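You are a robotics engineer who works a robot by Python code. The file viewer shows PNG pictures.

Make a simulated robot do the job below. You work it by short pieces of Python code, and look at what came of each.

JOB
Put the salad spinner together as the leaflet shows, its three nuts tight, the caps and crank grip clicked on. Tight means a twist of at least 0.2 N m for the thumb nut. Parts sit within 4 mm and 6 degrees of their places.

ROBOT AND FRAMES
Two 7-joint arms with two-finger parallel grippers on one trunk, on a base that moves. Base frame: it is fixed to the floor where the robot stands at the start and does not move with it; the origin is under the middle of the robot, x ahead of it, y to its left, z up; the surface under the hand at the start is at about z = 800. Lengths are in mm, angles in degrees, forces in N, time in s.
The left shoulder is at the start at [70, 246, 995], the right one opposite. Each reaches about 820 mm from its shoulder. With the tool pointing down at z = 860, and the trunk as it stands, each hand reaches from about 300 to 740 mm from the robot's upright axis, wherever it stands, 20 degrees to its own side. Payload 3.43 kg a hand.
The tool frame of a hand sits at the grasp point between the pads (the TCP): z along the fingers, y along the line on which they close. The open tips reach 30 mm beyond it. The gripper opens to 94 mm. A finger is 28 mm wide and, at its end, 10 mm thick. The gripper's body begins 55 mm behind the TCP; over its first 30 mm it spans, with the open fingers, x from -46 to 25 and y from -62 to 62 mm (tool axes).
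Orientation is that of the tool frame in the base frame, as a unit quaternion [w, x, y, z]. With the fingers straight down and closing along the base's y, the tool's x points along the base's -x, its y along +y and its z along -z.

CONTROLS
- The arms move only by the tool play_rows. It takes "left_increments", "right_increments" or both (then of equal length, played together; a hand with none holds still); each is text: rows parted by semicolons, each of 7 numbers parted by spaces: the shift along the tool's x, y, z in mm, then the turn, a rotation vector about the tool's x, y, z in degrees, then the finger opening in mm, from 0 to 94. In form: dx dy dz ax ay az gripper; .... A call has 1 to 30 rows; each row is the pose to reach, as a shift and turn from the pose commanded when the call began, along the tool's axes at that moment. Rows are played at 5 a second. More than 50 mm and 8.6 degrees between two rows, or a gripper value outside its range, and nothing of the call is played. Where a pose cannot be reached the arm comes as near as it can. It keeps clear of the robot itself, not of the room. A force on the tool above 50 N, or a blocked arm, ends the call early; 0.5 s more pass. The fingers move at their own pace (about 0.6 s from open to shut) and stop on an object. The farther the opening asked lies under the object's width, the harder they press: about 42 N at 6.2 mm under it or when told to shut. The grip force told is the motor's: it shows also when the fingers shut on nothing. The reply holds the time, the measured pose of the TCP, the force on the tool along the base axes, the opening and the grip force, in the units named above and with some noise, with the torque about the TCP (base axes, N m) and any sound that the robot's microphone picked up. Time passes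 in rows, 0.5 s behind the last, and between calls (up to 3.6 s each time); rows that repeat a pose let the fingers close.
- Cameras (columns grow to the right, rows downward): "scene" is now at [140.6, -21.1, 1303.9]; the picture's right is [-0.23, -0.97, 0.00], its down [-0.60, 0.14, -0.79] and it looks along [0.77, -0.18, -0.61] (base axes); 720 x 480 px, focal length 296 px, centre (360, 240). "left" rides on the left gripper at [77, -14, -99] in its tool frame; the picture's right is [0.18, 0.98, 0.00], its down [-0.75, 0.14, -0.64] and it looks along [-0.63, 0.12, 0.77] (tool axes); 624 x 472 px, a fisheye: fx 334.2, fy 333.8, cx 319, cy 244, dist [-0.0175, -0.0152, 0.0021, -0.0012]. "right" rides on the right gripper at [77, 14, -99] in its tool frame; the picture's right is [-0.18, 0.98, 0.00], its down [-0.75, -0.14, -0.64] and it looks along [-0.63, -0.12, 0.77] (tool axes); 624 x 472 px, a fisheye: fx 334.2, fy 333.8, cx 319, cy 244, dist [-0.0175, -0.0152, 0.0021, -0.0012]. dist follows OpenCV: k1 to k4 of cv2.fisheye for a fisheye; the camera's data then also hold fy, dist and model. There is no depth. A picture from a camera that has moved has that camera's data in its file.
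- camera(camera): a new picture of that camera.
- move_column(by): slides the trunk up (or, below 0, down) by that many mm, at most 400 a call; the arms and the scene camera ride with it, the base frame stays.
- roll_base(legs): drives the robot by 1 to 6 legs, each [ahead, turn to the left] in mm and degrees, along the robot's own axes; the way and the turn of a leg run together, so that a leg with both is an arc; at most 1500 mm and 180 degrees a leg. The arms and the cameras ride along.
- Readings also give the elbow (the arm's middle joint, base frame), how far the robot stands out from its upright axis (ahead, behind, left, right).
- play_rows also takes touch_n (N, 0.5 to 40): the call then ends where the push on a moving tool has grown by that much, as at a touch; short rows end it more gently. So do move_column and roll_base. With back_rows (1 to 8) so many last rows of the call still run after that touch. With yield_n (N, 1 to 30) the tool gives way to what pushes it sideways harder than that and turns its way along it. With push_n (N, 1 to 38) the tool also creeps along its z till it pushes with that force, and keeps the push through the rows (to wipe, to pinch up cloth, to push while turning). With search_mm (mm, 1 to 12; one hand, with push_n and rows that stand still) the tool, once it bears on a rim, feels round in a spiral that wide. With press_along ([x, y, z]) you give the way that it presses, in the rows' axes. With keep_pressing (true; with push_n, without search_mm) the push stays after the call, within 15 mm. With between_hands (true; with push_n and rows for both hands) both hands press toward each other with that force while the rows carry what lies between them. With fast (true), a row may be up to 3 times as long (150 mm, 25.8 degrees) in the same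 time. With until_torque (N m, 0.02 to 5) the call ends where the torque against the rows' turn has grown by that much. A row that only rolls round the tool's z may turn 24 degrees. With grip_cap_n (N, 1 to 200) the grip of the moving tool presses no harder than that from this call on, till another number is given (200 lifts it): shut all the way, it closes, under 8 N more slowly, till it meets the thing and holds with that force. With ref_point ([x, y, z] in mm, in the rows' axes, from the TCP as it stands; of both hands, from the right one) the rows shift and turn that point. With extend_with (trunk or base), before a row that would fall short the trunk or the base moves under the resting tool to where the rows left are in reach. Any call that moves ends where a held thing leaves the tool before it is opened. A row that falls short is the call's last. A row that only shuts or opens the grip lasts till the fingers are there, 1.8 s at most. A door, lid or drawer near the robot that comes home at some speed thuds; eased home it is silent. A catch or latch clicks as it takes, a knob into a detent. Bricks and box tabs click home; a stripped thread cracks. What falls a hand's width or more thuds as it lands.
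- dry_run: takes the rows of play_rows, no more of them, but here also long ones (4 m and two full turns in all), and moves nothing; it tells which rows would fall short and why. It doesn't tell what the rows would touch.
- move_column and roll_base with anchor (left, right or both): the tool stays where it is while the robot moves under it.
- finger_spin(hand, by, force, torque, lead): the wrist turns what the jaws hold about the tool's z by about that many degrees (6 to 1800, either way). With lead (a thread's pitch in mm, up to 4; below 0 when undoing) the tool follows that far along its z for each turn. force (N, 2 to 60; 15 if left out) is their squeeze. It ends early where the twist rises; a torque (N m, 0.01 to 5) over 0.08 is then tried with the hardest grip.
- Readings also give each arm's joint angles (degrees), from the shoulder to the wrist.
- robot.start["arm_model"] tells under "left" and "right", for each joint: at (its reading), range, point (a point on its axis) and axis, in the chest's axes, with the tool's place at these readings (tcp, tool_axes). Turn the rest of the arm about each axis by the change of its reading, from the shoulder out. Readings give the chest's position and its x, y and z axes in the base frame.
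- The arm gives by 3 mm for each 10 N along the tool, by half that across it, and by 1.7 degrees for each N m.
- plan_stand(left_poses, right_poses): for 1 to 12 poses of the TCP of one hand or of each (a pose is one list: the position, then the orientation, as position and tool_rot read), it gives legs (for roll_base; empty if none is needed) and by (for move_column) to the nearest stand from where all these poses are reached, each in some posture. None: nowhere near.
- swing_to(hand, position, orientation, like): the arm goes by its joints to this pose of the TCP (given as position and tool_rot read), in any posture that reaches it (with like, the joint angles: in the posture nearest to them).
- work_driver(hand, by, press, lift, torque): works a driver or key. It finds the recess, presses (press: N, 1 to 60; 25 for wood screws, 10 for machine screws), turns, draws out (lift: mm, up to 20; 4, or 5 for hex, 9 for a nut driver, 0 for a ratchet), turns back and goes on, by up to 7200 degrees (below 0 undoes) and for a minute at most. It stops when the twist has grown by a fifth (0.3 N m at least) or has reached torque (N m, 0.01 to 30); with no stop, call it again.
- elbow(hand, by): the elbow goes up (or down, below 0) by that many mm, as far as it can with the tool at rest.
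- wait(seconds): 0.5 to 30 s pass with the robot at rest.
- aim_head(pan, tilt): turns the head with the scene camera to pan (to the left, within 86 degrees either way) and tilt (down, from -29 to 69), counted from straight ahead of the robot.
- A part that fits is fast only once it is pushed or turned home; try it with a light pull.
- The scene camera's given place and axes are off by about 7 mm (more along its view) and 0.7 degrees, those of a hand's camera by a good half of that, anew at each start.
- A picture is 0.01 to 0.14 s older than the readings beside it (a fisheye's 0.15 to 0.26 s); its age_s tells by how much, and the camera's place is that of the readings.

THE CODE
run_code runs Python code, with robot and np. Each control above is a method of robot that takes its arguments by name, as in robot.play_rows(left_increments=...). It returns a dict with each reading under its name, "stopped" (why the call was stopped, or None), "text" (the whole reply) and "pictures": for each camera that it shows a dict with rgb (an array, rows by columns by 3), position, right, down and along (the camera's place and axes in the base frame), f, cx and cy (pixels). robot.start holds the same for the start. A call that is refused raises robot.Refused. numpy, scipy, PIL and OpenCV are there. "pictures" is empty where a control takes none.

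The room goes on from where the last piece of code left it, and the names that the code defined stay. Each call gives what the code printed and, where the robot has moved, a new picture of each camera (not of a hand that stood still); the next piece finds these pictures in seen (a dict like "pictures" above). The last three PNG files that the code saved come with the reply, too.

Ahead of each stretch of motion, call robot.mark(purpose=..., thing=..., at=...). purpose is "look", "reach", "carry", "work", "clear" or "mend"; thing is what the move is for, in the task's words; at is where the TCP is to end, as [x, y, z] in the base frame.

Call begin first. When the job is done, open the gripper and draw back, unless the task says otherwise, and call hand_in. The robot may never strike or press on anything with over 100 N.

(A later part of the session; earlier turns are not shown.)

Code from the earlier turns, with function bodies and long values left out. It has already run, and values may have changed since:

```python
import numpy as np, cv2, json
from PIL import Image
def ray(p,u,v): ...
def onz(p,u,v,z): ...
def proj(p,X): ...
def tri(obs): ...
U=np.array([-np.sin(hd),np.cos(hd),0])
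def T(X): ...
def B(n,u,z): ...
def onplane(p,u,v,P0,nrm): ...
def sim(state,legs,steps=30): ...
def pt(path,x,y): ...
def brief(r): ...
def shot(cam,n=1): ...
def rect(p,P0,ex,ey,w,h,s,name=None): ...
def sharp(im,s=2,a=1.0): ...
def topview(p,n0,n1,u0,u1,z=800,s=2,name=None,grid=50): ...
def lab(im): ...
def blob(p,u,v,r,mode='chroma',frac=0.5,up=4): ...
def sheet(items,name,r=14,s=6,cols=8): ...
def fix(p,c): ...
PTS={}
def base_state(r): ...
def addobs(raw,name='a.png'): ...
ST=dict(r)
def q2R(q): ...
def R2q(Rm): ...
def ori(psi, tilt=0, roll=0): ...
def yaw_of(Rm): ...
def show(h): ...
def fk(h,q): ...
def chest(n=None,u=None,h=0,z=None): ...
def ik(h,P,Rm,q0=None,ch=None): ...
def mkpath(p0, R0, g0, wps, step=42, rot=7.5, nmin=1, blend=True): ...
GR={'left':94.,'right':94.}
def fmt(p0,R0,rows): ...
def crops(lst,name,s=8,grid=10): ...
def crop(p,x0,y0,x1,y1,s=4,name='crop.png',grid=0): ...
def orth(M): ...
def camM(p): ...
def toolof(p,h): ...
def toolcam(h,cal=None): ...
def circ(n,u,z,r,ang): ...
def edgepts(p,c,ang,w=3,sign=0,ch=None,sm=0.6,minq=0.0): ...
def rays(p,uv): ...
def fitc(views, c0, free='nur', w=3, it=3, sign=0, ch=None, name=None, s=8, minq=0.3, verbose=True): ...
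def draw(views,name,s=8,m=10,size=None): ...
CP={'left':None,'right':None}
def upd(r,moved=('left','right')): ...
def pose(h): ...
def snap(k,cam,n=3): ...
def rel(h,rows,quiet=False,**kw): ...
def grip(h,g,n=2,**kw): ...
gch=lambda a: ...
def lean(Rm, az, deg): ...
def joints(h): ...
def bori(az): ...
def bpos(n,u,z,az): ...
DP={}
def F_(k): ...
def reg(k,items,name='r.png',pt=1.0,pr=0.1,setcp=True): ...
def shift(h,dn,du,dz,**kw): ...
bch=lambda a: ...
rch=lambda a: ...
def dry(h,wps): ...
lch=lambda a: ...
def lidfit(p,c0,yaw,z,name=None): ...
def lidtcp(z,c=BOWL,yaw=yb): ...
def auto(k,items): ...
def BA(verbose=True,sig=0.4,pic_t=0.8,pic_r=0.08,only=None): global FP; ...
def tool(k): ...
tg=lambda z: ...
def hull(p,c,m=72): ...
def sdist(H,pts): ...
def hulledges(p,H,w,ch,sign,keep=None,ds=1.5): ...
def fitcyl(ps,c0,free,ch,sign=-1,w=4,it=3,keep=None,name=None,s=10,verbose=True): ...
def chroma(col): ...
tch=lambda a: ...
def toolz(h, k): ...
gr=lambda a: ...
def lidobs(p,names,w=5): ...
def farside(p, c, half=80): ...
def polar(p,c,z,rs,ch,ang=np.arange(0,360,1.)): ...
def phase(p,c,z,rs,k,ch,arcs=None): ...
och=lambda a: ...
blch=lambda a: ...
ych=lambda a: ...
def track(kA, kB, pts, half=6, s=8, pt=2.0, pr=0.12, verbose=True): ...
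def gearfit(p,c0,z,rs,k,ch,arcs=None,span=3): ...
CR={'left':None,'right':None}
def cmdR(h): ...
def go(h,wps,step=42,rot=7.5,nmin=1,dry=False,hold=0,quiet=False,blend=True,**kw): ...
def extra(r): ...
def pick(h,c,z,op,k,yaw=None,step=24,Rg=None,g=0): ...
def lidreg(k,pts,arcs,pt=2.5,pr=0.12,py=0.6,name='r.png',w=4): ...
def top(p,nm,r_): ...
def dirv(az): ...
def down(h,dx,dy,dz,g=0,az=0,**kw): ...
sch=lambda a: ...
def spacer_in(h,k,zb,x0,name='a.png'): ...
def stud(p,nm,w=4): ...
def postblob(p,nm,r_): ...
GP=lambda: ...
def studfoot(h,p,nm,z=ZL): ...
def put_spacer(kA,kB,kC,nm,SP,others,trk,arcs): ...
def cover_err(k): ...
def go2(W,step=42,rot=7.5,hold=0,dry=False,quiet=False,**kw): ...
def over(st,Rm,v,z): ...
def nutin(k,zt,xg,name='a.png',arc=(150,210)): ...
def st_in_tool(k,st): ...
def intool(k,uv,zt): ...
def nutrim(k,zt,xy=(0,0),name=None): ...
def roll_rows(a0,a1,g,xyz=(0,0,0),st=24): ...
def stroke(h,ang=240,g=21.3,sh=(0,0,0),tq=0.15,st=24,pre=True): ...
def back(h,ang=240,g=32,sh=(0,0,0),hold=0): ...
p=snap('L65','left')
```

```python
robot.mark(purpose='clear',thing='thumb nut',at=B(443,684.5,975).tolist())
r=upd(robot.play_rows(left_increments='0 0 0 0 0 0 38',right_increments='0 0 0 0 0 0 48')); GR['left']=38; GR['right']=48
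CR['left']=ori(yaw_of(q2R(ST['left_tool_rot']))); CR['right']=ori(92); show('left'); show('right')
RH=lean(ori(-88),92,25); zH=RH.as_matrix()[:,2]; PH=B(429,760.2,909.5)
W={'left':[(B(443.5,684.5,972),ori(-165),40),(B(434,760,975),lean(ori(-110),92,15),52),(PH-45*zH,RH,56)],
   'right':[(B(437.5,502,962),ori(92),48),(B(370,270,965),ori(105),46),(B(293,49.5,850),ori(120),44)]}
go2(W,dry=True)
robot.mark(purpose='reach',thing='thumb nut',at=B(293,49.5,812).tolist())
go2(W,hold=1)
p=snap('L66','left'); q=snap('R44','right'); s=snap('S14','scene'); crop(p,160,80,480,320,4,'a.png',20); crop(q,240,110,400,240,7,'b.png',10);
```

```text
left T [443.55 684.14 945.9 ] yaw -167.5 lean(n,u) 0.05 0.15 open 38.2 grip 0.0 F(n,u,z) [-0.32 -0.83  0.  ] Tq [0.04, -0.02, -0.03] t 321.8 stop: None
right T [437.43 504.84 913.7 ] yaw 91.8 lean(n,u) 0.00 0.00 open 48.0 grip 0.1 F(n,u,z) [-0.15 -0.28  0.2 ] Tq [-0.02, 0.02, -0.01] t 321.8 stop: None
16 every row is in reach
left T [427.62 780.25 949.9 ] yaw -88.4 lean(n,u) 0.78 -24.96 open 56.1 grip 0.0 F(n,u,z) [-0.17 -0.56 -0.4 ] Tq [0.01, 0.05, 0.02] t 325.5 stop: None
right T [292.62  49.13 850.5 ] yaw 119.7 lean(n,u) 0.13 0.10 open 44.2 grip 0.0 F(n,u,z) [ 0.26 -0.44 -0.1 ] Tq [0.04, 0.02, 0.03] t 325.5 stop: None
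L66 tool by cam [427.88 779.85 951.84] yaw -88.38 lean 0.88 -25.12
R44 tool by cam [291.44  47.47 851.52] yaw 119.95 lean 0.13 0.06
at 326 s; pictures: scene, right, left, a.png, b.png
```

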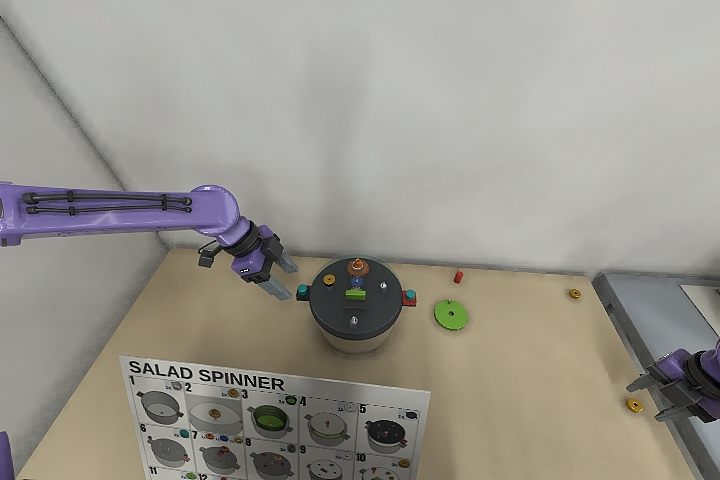

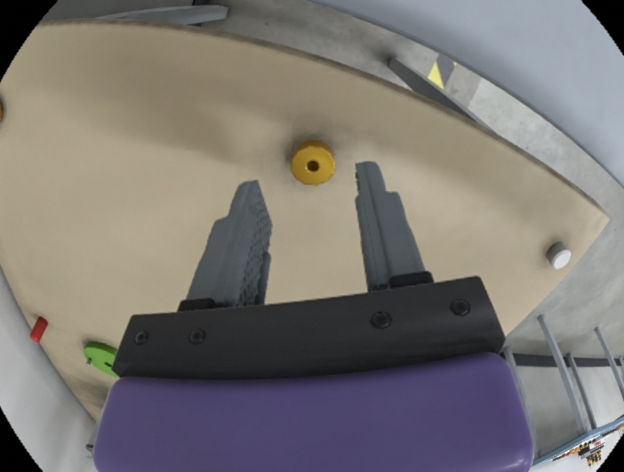

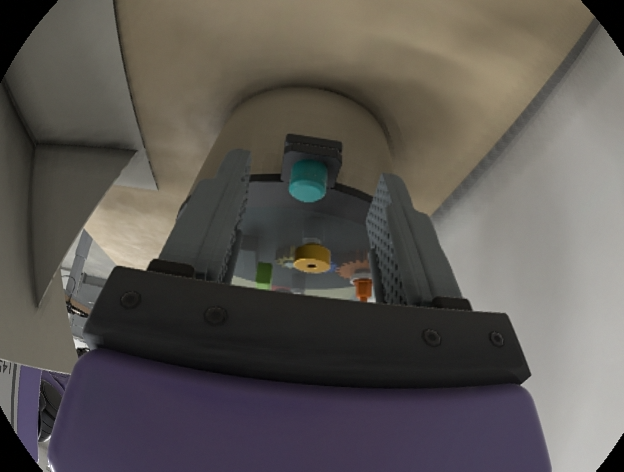

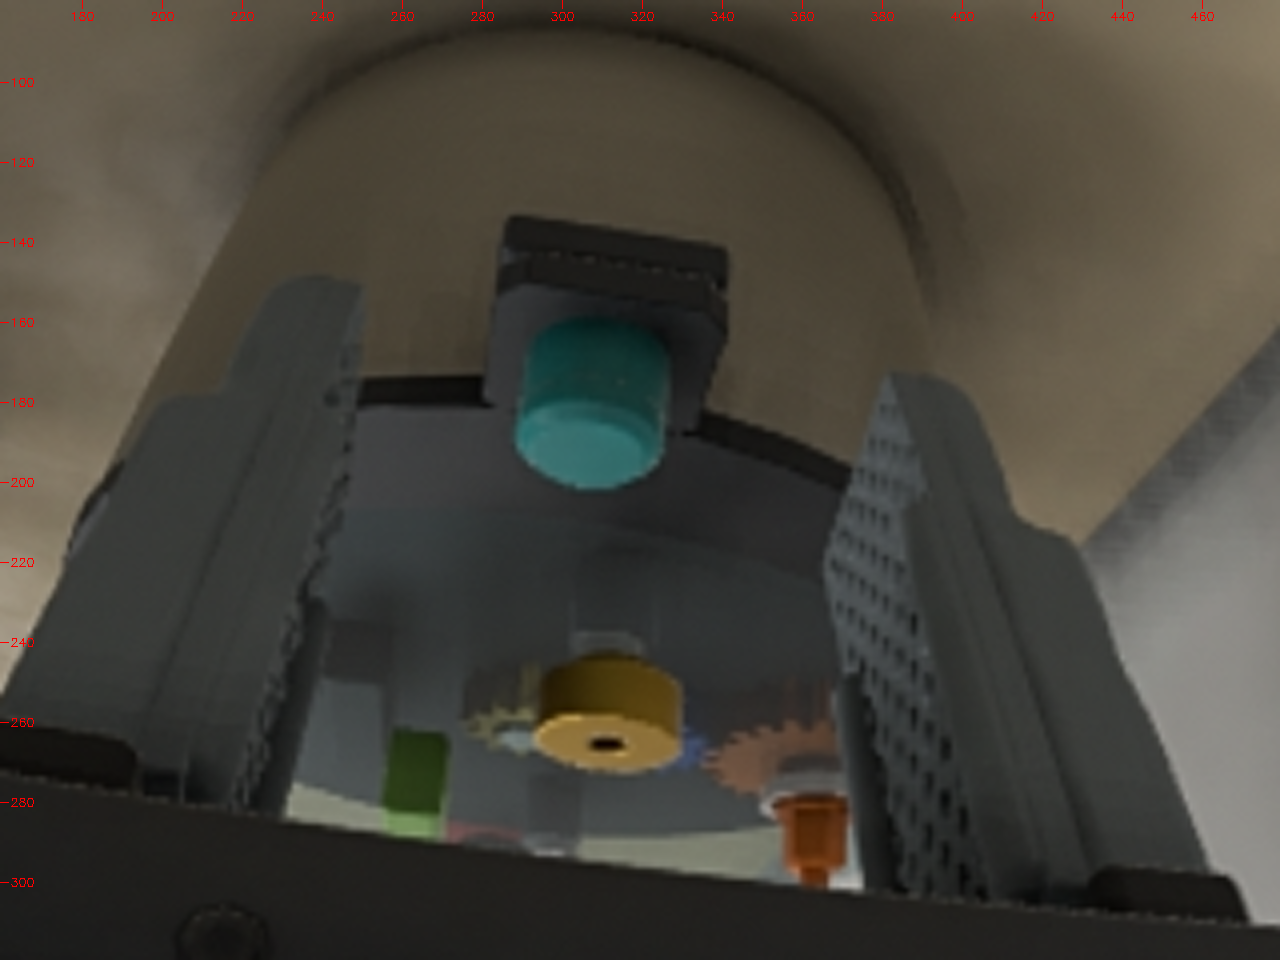

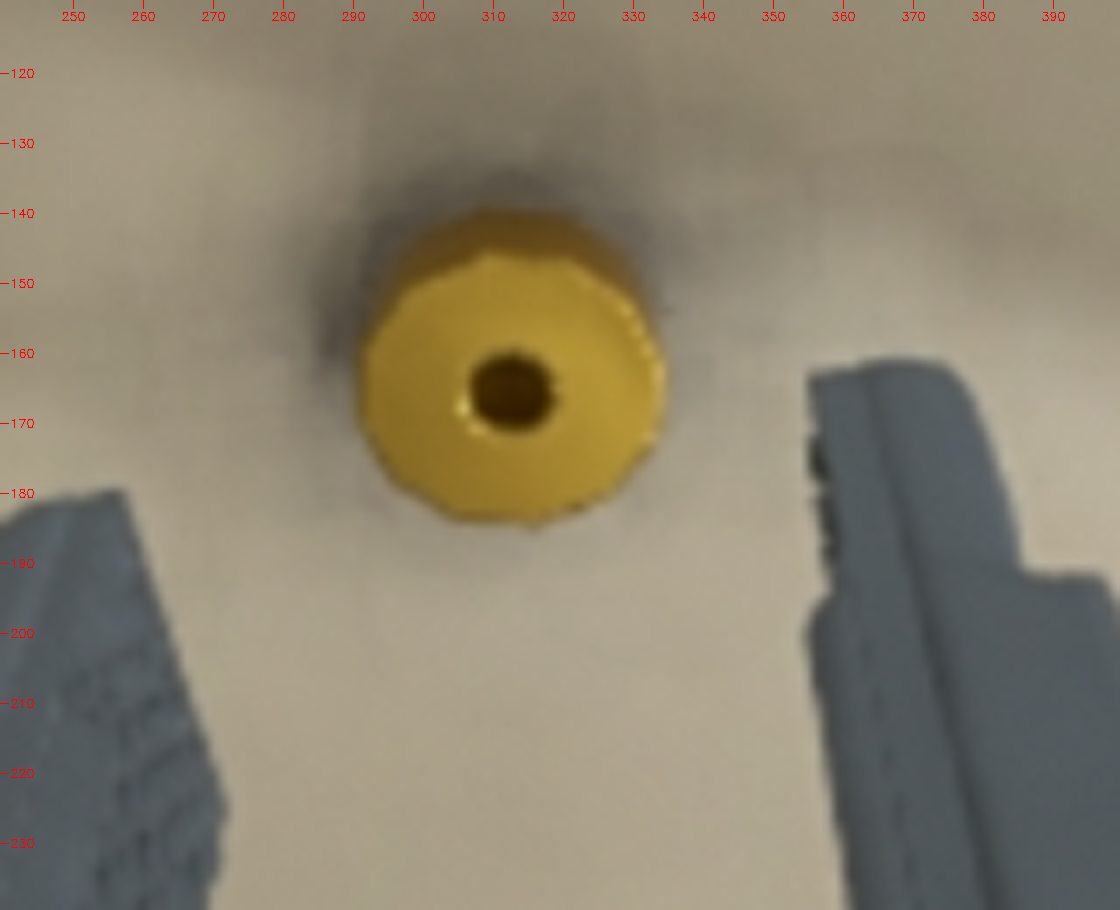

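```python
p=F_('L66'); q=F_('R44')
pp=dict(p,rgb=np.clip(np.asarray(p['rgb']).astype(float)*1.8,0,255).astype(np.uint8))
# heights along the stud axis in this picture
im=crop(pp,285,210,340,280,14,None,10)
X0=T(onplane(p,311,265.3,PTS['stL'],U)) if False else None
for z,r_,col in [(913.3,6,(255,0,255)),(909,6,(0,255,255)),(927,12,(255,0,0)),(917,12,(0,255,0))]:
    for a in proj(p,circ(444.1,684.4,z,r_,np.arange(0,360,10.))): cv2.circle(im,tuple(int(x) for x in (a-[285,210]+.5)*14),2,col,-1)
Image.fromarray(im).save('a.png')
print(tri([(p,311,265.3),(F_('L65'),310.8,202)]), T(tri([(p,311,265.3),(F_('L65'),310.8,202)])[0]))
for z in (893,):
    print([T(onz(p,*uv,z)).round(1).tolist() for uv in [(289,150.3),(336.5,158.3),(284,152),(341,161),(280,178),(334,185)]])
for z in (789,791,793):
    X=T(onz(q,312.8,165.5,z)); print(z,fitc([(q,None)],(X[0],X[1],z,3.3),'nur',w=2,sign=1,ch=gr,verbose=False).round(2),fitc([(q,[(20,220)])],(X[0],X[1],z,12.2),'nur',w=3,sign=-1,ch=ych,verbose=False).round(2))
print(T(tri([(q,312.8,165.5),(F_('S14'),636.2,403.3)])[0])); crop(F_('S14'),615,385,655,425,16,'b.png',5);
```

```text
(array([1249.89,   35.62,  928.58]), [array([ 0.4, -0.2]), array([-0. ,  0.8])]) [443.76 684.49 928.58]
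[[416.2, 752.4, 893.0], [442.0, 752.8, 893.0], [413.7, 750.3, 893.0], [444.9, 751.3, 893.0], [414.1, 725.9, 893.0], [446.6, 728.2, 893.0]]
789 [291.12  47.87 789.     3.44] [291.34  47.67 789.    12.25]
791 [291.41  46.9  791.     3.4 ] [291.63  46.7  791.    12.11]
793 [291.7   45.94 793.     3.36] [291.92  45.74 793.    11.96]
[292.95  46.7  792.21]
at 326 s; pictures: a.png, b.png
```

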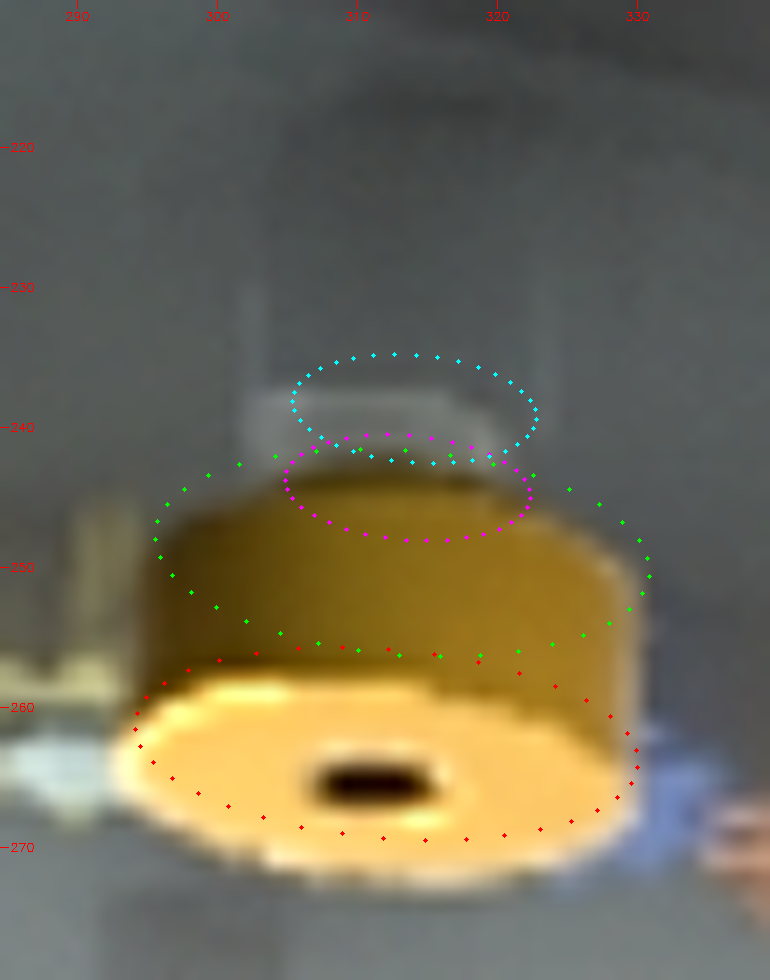

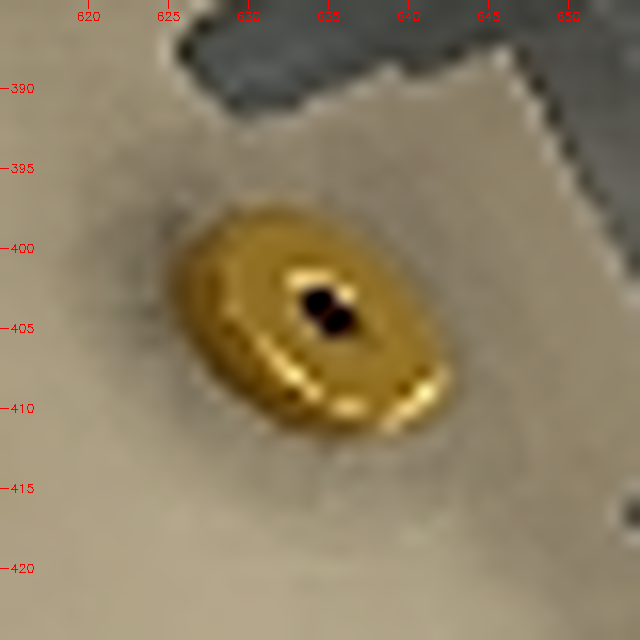

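```python
robot.mark(purpose='reach',thing='thumb nut',at=B(291.8,45.9,813).tolist())
go2({'left':[(B(429.3,761,911),RH,46)],'right':[(B(291.8,45.9,813.3),ori(120),38)]},step=22,hold=1)
r=upd(robot.play_rows(left_increments='0 0 0 0 0 0 0',right_increments='0 0 0 0 0 0 0')); GR['left']=0; GR['right']=0; show('left'); show('right')
p=snap('L67','left'); q=snap('R45','right'); crop(p,230,120,390,260,6,'a.png',20); crop(q,265,150,365,250,9,'b.png',10);
```

```text
left T [430.09 760.45 910.5 ] yaw -88.3 lean(n,u) 0.76 -25.05 open 45.3 grip 0.1 F(n,u,z) [ 0.05 -0.5  -0.4 ] Tq [0.01, 0.02, -0.01] t 327.2 stop: None
right T [291.61  47.13 811.6 ] yaw 119.7 lean(n,u) 0.13 0.10 open 38.7 grip 0.0 F(n,u,z) [0.08 0.21 1.2 ] Tq [0.01, -0.02, -0.05] t 327.2 stop: None
left T [429.17 760.43 909.8 ] yaw -88.4 lean(n,u) 0.74 -25.06 open 32.2 grip 42.6 F(n,u,z) [-1.11  0.48 -0.1 ] Tq [-0.04, -0.27, 0.15] t 328.3 stop: None
right T [291.68  47.05 811.5 ] yaw 119.7 lean(n,u) 0.13 0.10 open 23.9 grip 42.6 F(n,u,z) [ 0.95  0.73 -0.5 ] Tq [0.03, -0.0, -0.01] t 328.3 stop: None
L67 tool by cam [428.52 762.07 909.39] yaw -88.40 lean 0.71 -25.02
R45 tool by cam [292.06  48.01 810.77] yaw 119.79 lean 0.11 0.02
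at 328 s; pictures: scene, right, left, a.png, b.png
```

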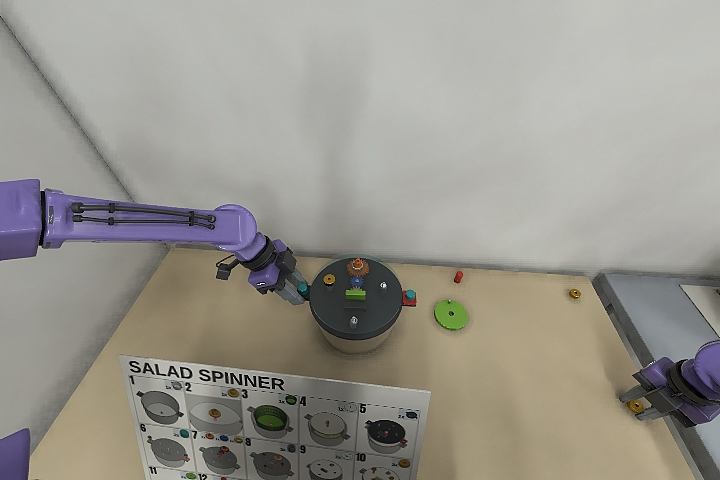

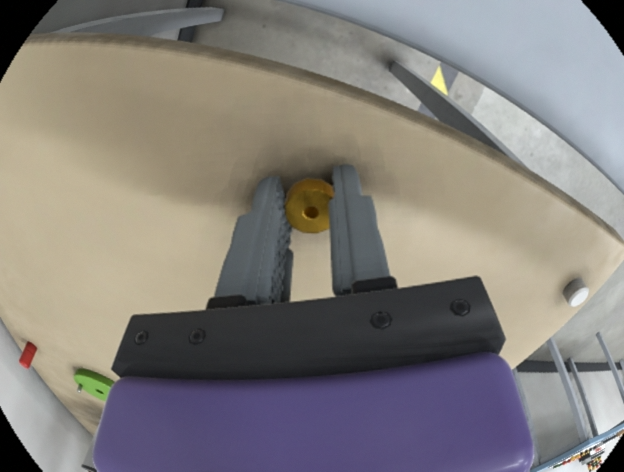

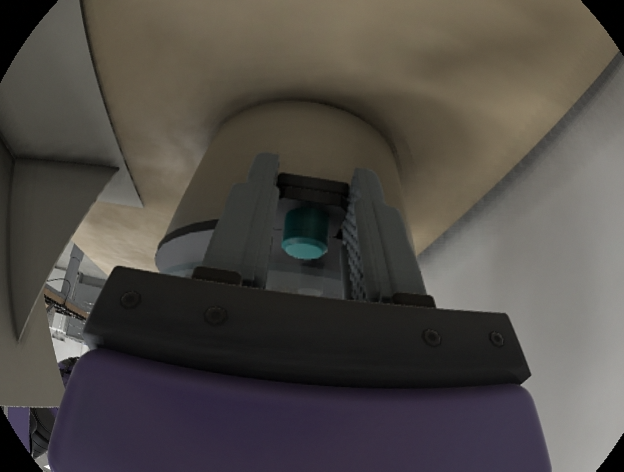

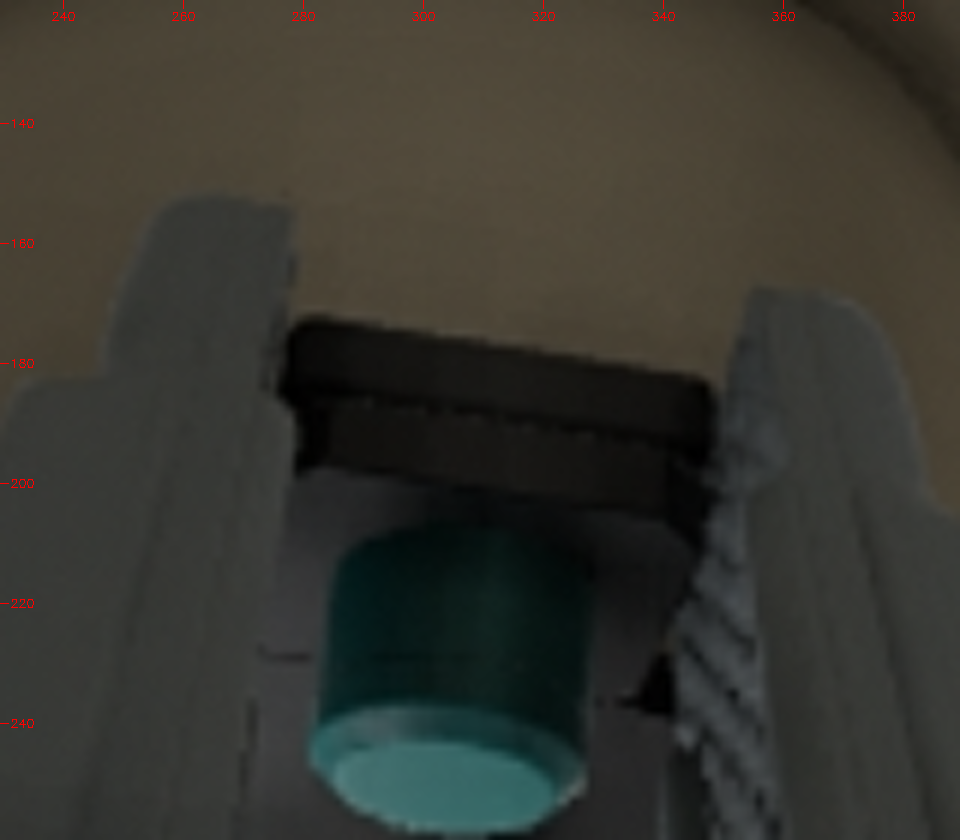

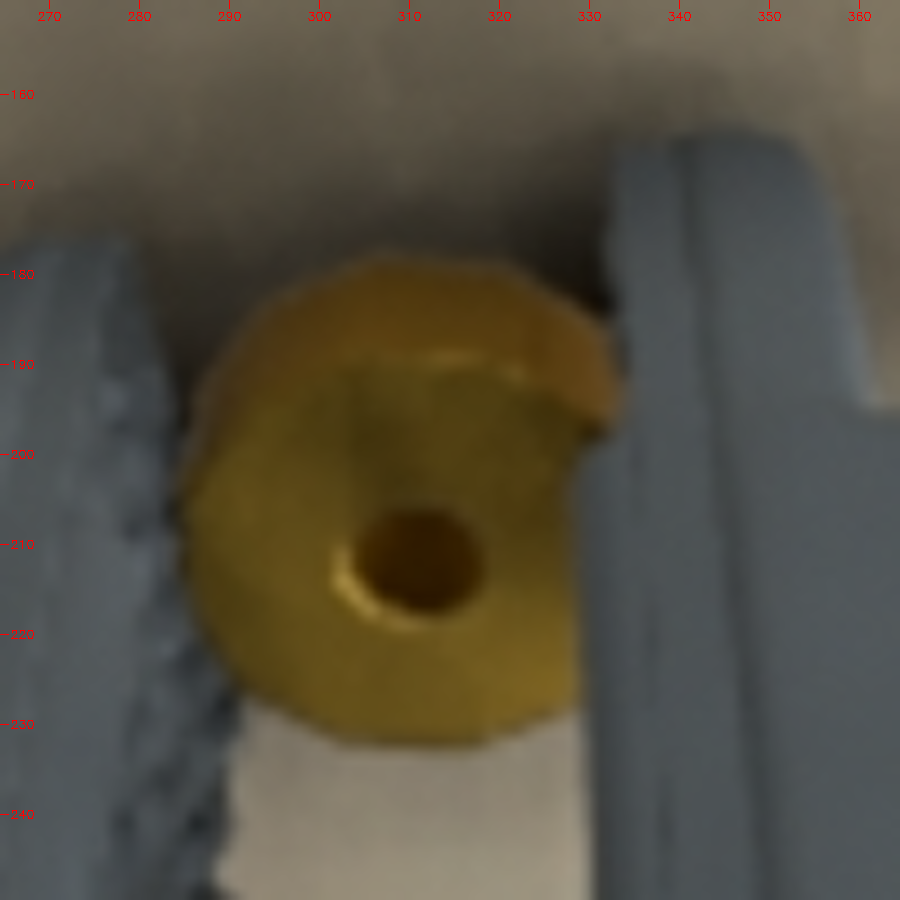

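```python
zt=toolz('right','R45')-793; print(zt)
vR=nutin('R45',zt,0,None); nutrim('R45',zt)
Ry=ori(210)
robot.mark(purpose='carry',thing='thumb nut',at=over('stR',Ry,vR,951).tolist())
go('right',[(B(295,55,860),ori(122),0),(B(380,300,975),ori(165),0),(over('stR',Ry,vR,988),Ry,0)],hold=1); show('left')
q=snap('R46','right'); crop(q,0,0,624,472,2,'a.png',50); print(proj(q,[PTS['stR'],PTS['stN'],PTS['post1'],B(444.1,684.4,927)]))
```

```text
18.136466801521692
bore [291.36  49.24 792.64   3.22] in tool [-1.42  0.03 18.14]
rim in tool [-1.32 -0.01 18.14] r 11.72
right T [451.02 569.4  988.4 ] yaw -149.9 lean(n,u) 0.00 0.00 open 23.9 grip 42.4 F(n,u,z) [-0.52 -0.47 -0.2 ] Tq [0.0, 0.0, 0.0] t 332.0 stop: None
left T [428.52 762.07 909.39] yaw -88.4 lean(n,u) 0.71 -25.02 open 32.2 grip 42.1 F(n,u,z) [ 0.25 -0.72  0.1 ] Tq [0.2, -0.17, 0.16] t 332.0 stop: None
R46 tool by cam [450.12 569.18 989.09] yaw -149.95 lean -0.13 -0.05
[[311.03 165.28]
 [198.95 248.5 ]
 [224.86 108.4 ]
 [122.73 125.63]]
at 332 s; pictures: scene, right, a.png
```

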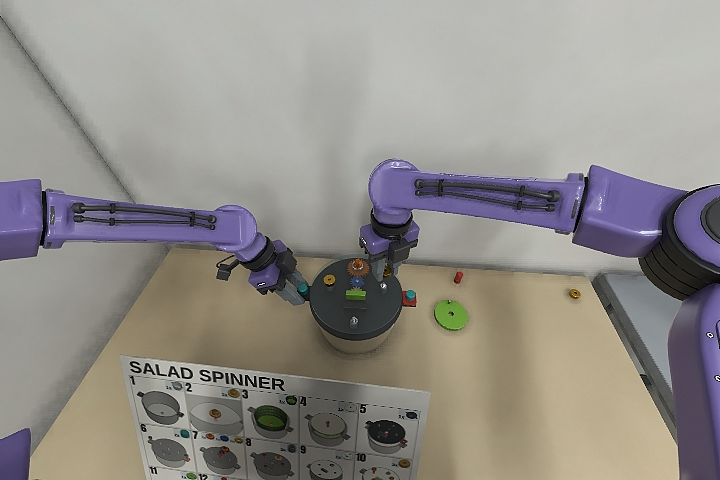

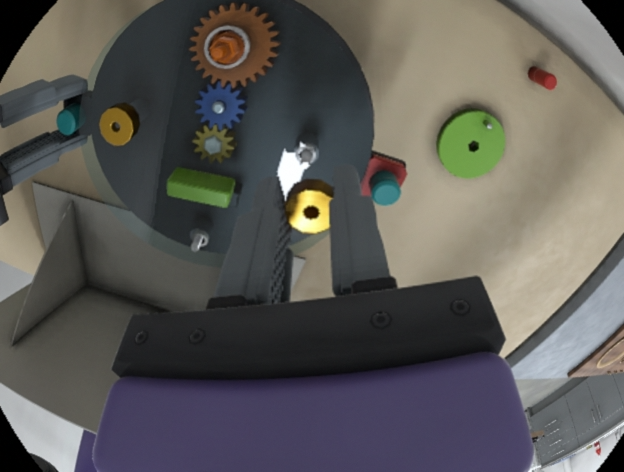

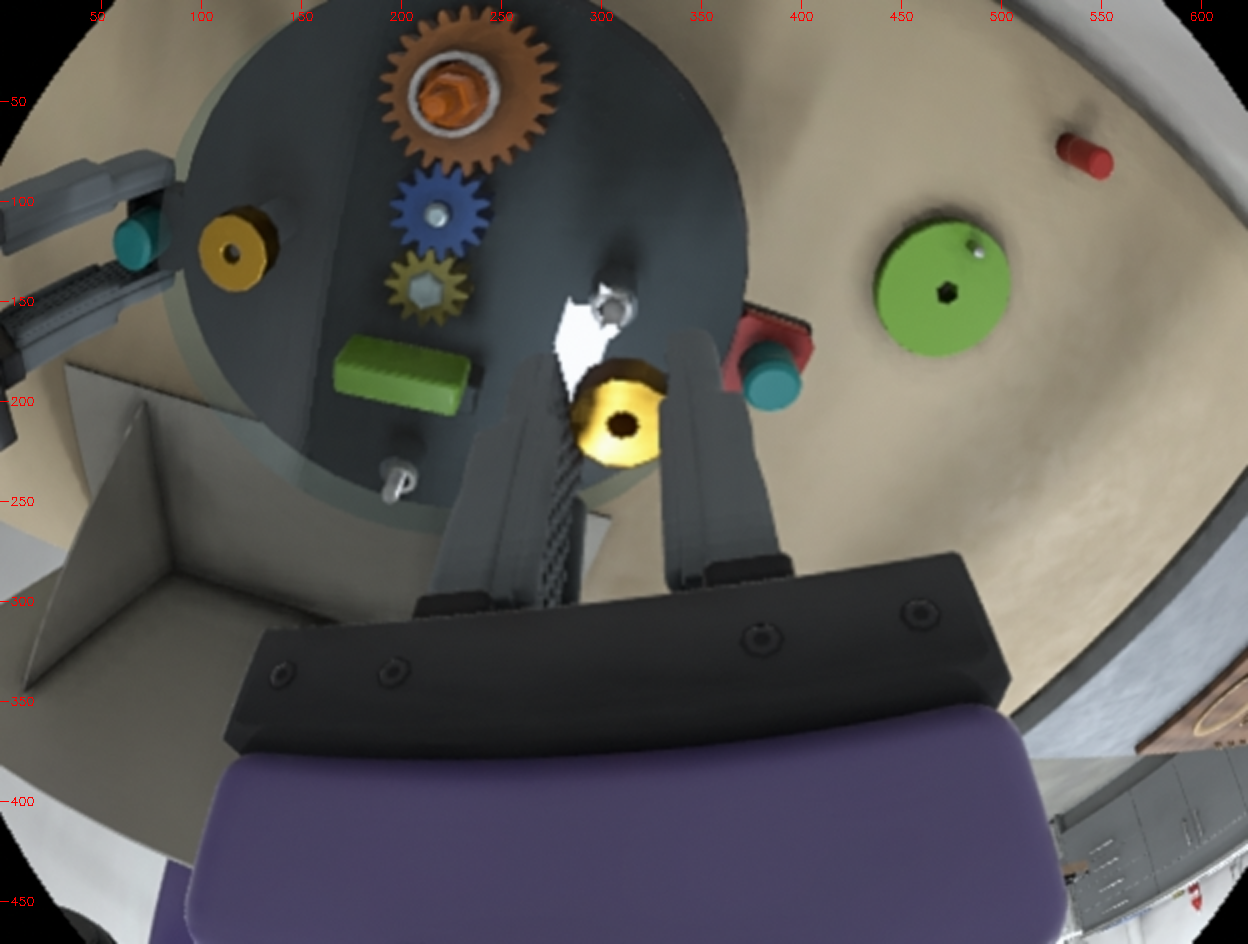

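```python
crops([(q,286,133,40,44),(q,180,222,36,36),(q,200,89,36,36),(q,97,108,36,36)],'b.png',s=9)
crop(F_('S14'),280,240,430,360,7,'a.png',20); s=snap('S15','scene'); crop(s,280,240,430,360,7,'c.png',20);
print(proj(s,[PTS['stR'],PTS['stN'],PTS['post1'],B(444.1,684.4,927)]))
```

```text
[[383.22 282.27]
 [353.47 316.99]
 [356.5  280.25]
 [329.05 279.09]]
at 332 s; pictures: b.png, a.png, c.png
```

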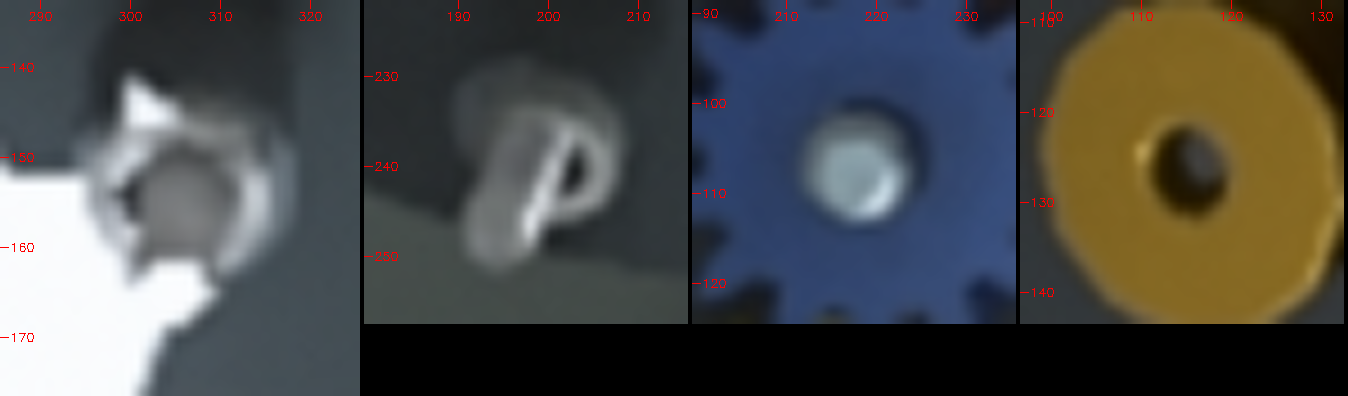

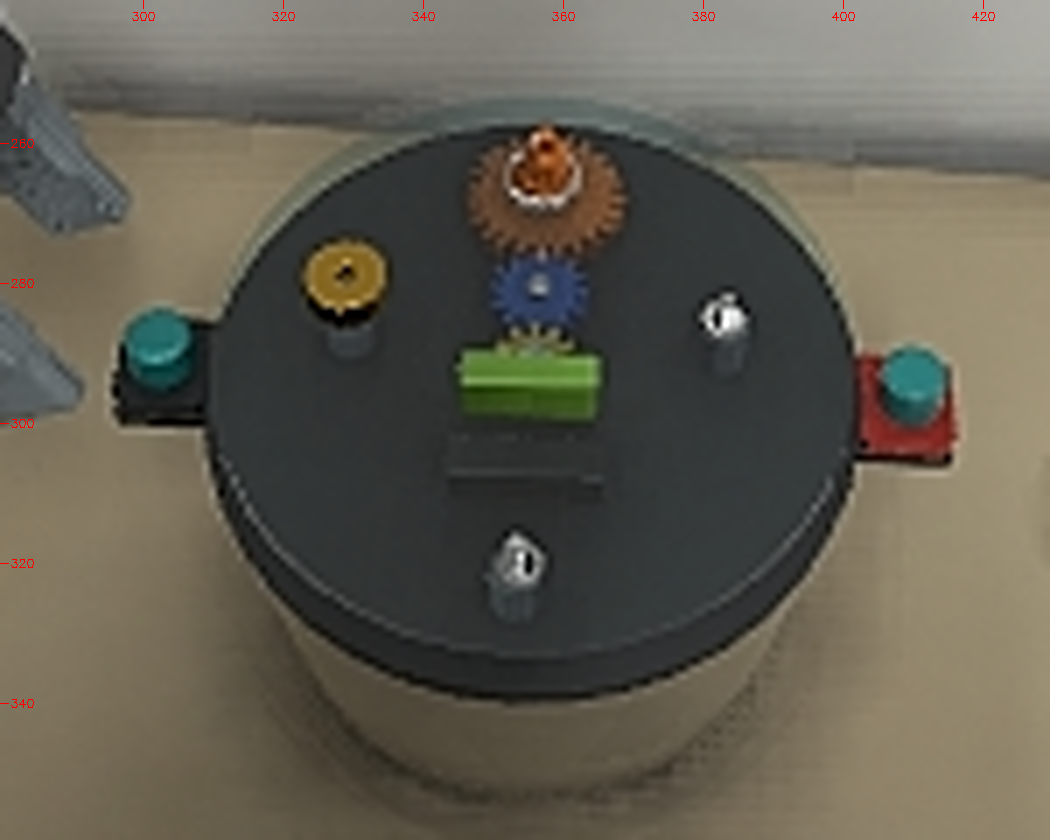

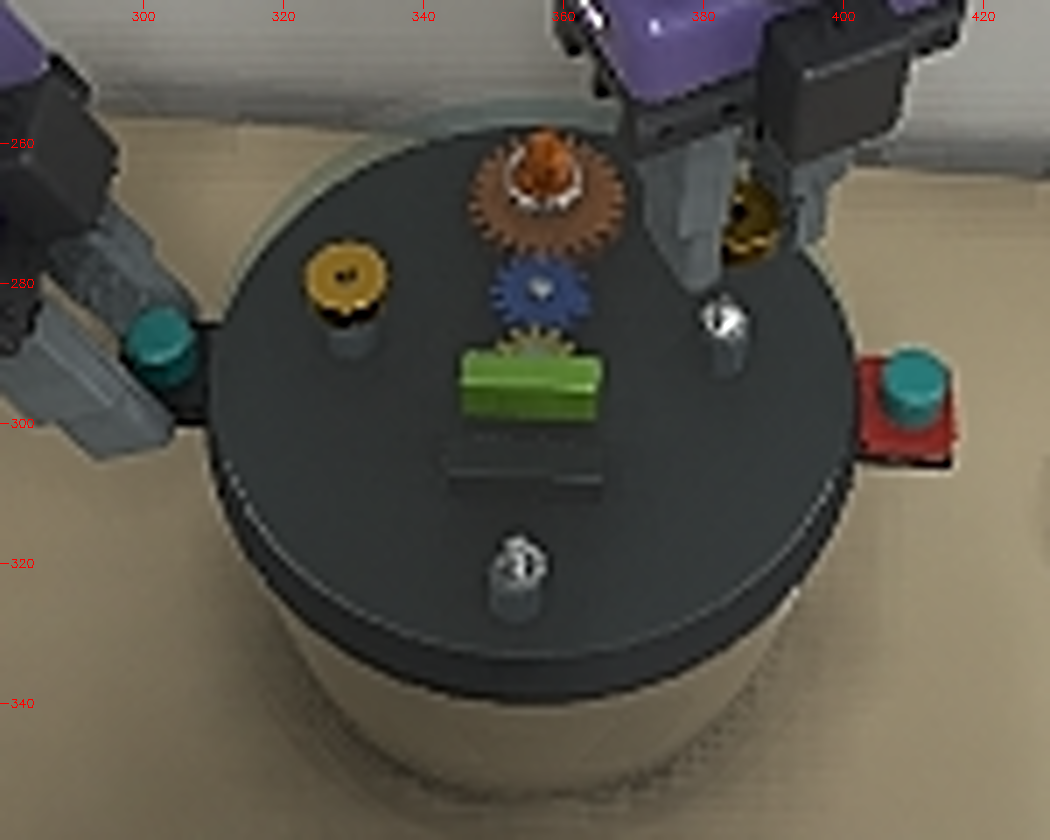

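```python
PTS['nutL']=B(444.1,684.4,927.2)
q=lidreg('R46',[('stR',(305.5,165.0)),('stN',(194.2,247.8)),('post1',(217.6,107.6)),('nutL',(115.3,126.5))],[(-75,-20),(35,70),(115,170)],pt=4,py=1.0)
v=nutin('R46',18.1,-1.4,None); w=st_in_tool('R46','stR'); print('err',(w-v).round(2))
```

```text
lidreg R46 pt res px [-1.2, -1.0, -0.5, 0.7, -0.0, 0.1, 0.4, -0.1] edge mad 0.13 47 tool [450.14 565.34 987.77] shift [ 0.02 -3.83 -1.31] dyaw -0.29
bore [448.78 564.58 969.68   3.56] in tool [-1.43 -0.03 18.1 ]
stud in tool [ 0.95 -4.31 63.44]
err [ 2.38 -4.28 45.34]
at 332 s; pictures: r.png
```

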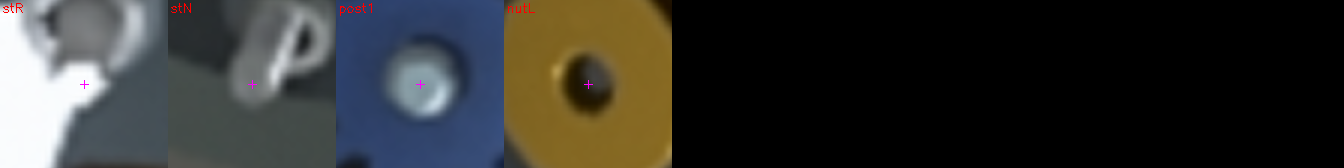

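```python
print('scene bore px pred (reg)',proj(s,B(448.78,564.58,969.7)),' (raw)',proj(s,B(448.78,568.4,971)))
down('right',2.2,-4.1,27)
q=snap('R47','right'); DP['R47']=DP['R46'].copy()
TPR=[(B(444.1,684.4,927),14),(B(460.6,627.4,905),9),(B(434.6,626.5,905),8),(B(362.5,624,918),8),(B(416,642,930),7),(B(416,610,930),7),(B(498.9,628.8,916),12),(B(438,511,909),10)]
q=track('R46','R47',TPR); w=st_in_tool('R47','stR'); print('err',(w-v).round(2)); crop(q,265,135,365,250,8,'b.png',10);
```

```text
scene bore px pred (reg) [387.09 269.48]  (raw) [385.23 268.95]
right T [449.73 573.63 962.7 ] yaw -149.9 lean(n,u) 0.02 0.16 open 23.9 grip 41.6 F(n,u,z) [ 0.06 -0.22 -1.4 ] Tq [0.02, -0.02, 0.03] t 333.2 stop: None
R47 tool by cam [449.49 574.25 961.78] yaw -149.86 lean -0.05 -0.05
track R46 R47 8 pts, max res px 0.97 tool [451.79 574.07 962.63]
stud in tool [-5.24  2.53 38.3 ]
err [-3.81  2.56 20.2 ]
at 333 s; pictures: scene, right, b.png
```

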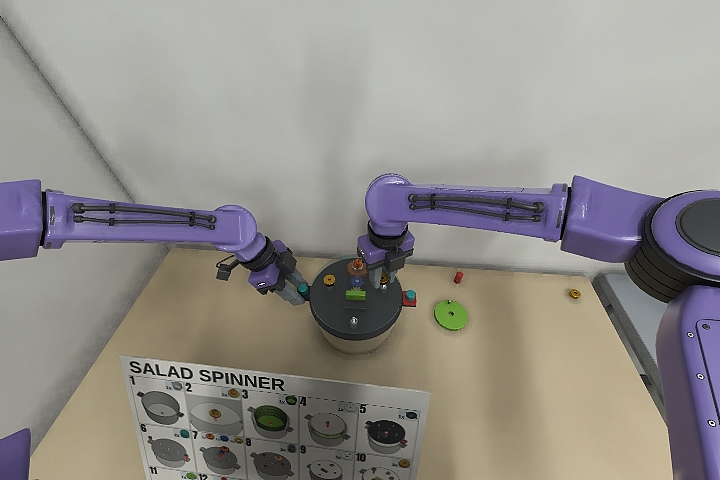

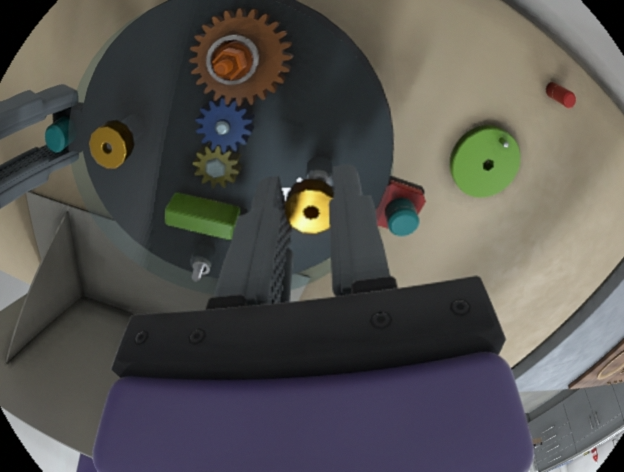

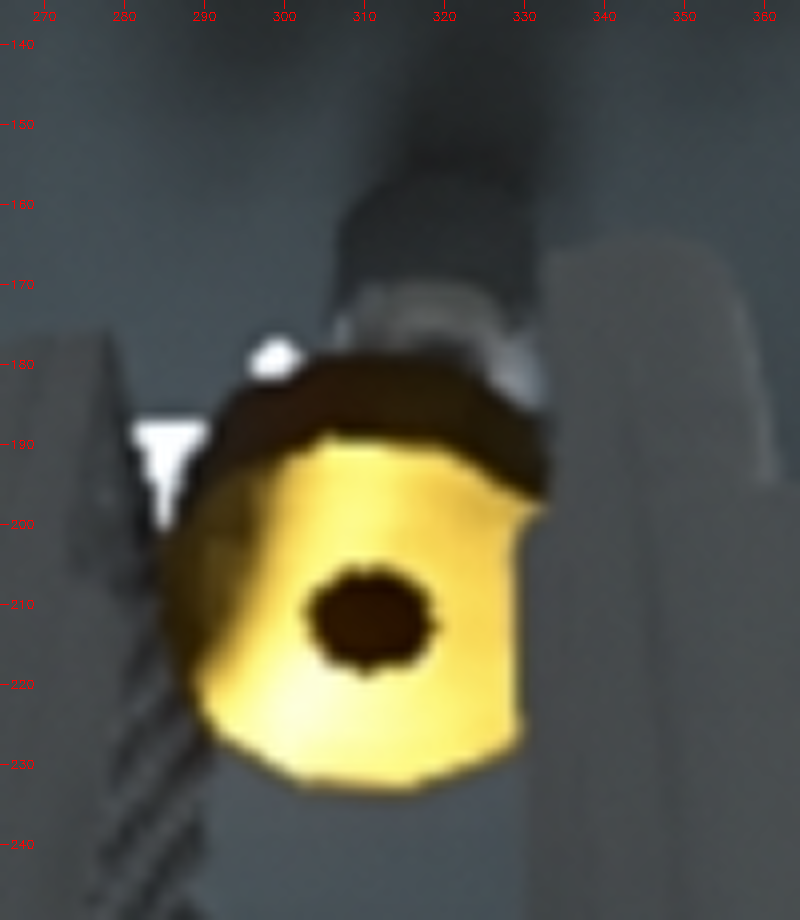

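```python
q=F_('R47'); pr_=proj(q,[PTS['stN'],PTS['post1'],PTS['nutL'],PTS['hex'],B(498.9,628.8,935)]); print(pr_)
crops([(q,int(a[0])-16,int(a[1])-16,32,32) for a in pr_],'b.png',s=9)
```

```text
[[194.79 278.04]
 [220.97 127.88]
 [107.07 147.62]
 [213.96 168.57]
 [220.56  68.66]]
at 333 s; pictures: b.png
```

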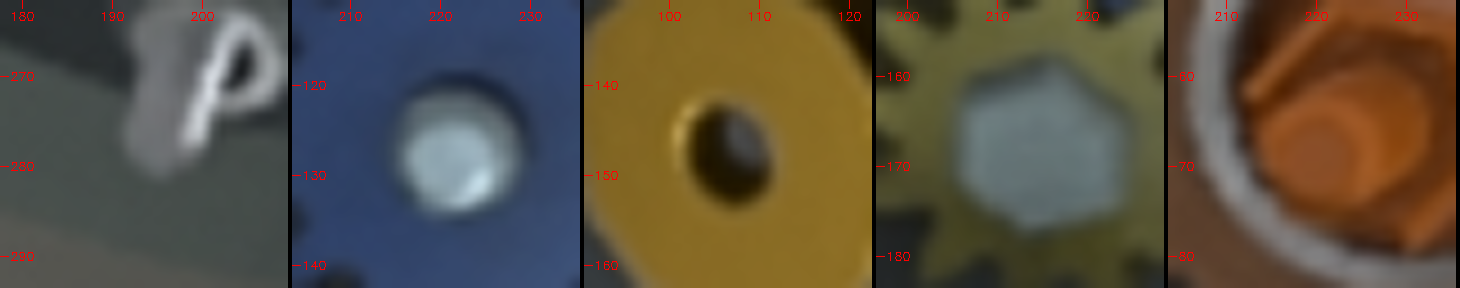

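```python
DP['R47']=np.zeros(6)
q=lidreg('R47',[('stN',(195.2,277.8)),('post1',(221.0,128.6)),('nutL',(106.8,147.8)),('hex',(214.5,168.3))],[(-75,-20),(35,70),(115,170)],pt=3,py=1.0,w=6)
w=st_in_tool('R47','stR'); print('err',(w-v).round(2))
print('ring pred',proj(q,circ(448.5,569.3,913.3,6,np.array([30.,120,300]))))
```

```text
lidreg R47 pt res px [-0.0, 0.2, 0.1, -0.7, 0.5, 0.1, -0.4, 0.2] edge mad 0.11 45 tool [451.72 574.24 962.99] shift [ 2.24 -0.01  1.21] dyaw 0.23
stud in tool [-5.25  2.64 38.67]
err [-3.82  2.67 20.57]
ring pred [[316.34 173.69]
 [307.29 185.12]
 [329.51 181.73]]
at 333 s; pictures: r.png
```

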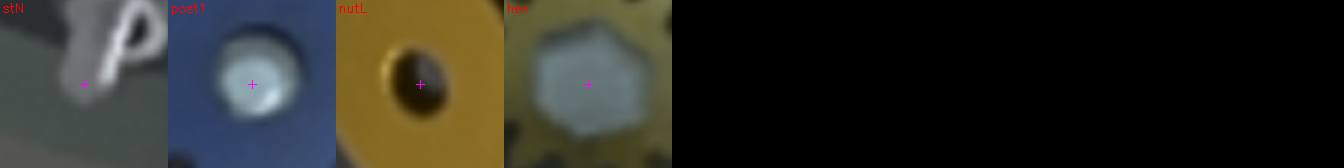

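```python
rel('right',[[-2.5,1.8,1.5,0,0,0,0],[-3.8,2.65,3.5,0,0,0,0],[-3.8,2.65,3.5,0,0,0,0]])
q=snap('R48','right'); DP['R48']=DP['R47'].copy(); q=track('R47','R48',TPR); w=st_in_tool('R48','stR'); print('err',(w-v).round(2))
```

```text
right T [447.96 569.04 957.4 ] yaw -149.9 lean(n,u) 0.02 0.16 open 23.9 grip 41.6 F(n,u,z) [0.38 0.62 0.1 ] Tq [0.01, 0.01, 0.01] t 334.0 stop: None
R48 tool by cam [449.03 569.19 958.3 ] yaw -149.84 lean -0.09 0.05
track R47 R48 8 pts, max res px 0.47 tool [449.74 570.9  958.55]
stud in tool [-1.88  0.8  34.23]
err [-0.45  0.83 16.13]
at 334 s; pictures: scene, right
```

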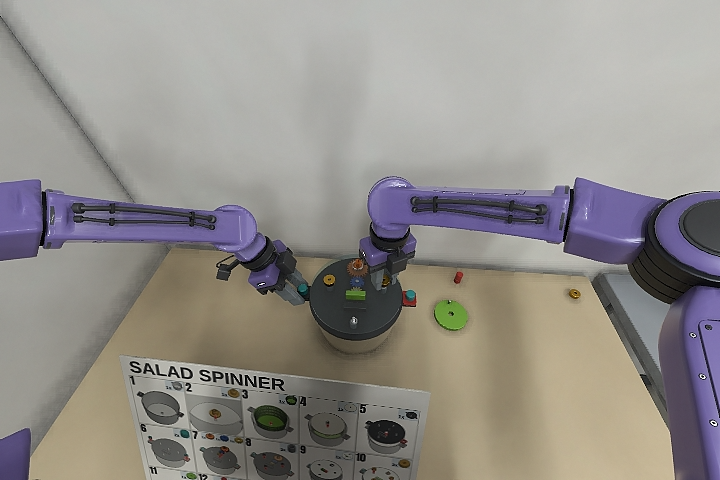

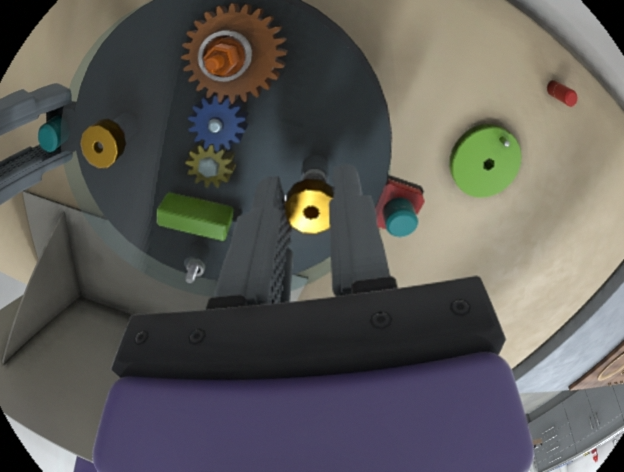

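```python
rel('right',[[-0.45,0.8,z,0,0,0,0] for z in (0.7,2,3.5,5,6.5,8,9.5,11)],touch_n=3)
q=snap('R49','right'); DP['R49']=DP['R48'].copy(); q=track('R47','R49',TPR); w=st_in_tool('R49','stR'); v2=nutin('R49',18.1,-1.4,None); print('err',(w-v2).round(2))
```

```text
right T [447.46 568.86 951.4 ] yaw -149.9 lean(n,u) 0.02 0.16 open 23.9 grip 41.9 F(n,u,z) [-0.05  0.5   0.9 ] Tq [0.02, -0.04, 0.0] t 336.1 stop: stopped in row 8 (right hand): the force on the tool changed by as much as was asked; the commanded pose now lies on the row's line, as far along as the tool got
R49 tool by cam [447.43 570.31 951.51] yaw -149.91 lean -0.05 0.12
track R47 R49 8 pts, max res px 0.90 tool [449.95 569.88 951.11]
stud in tool [-1.55 -0.22 26.78]
bore [448.7  569.17 933.01   3.56] in tool [-1.43 -0.02 18.1 ]
err [-0.12 -0.2   8.68]
at 336 s; pictures: scene, right
```

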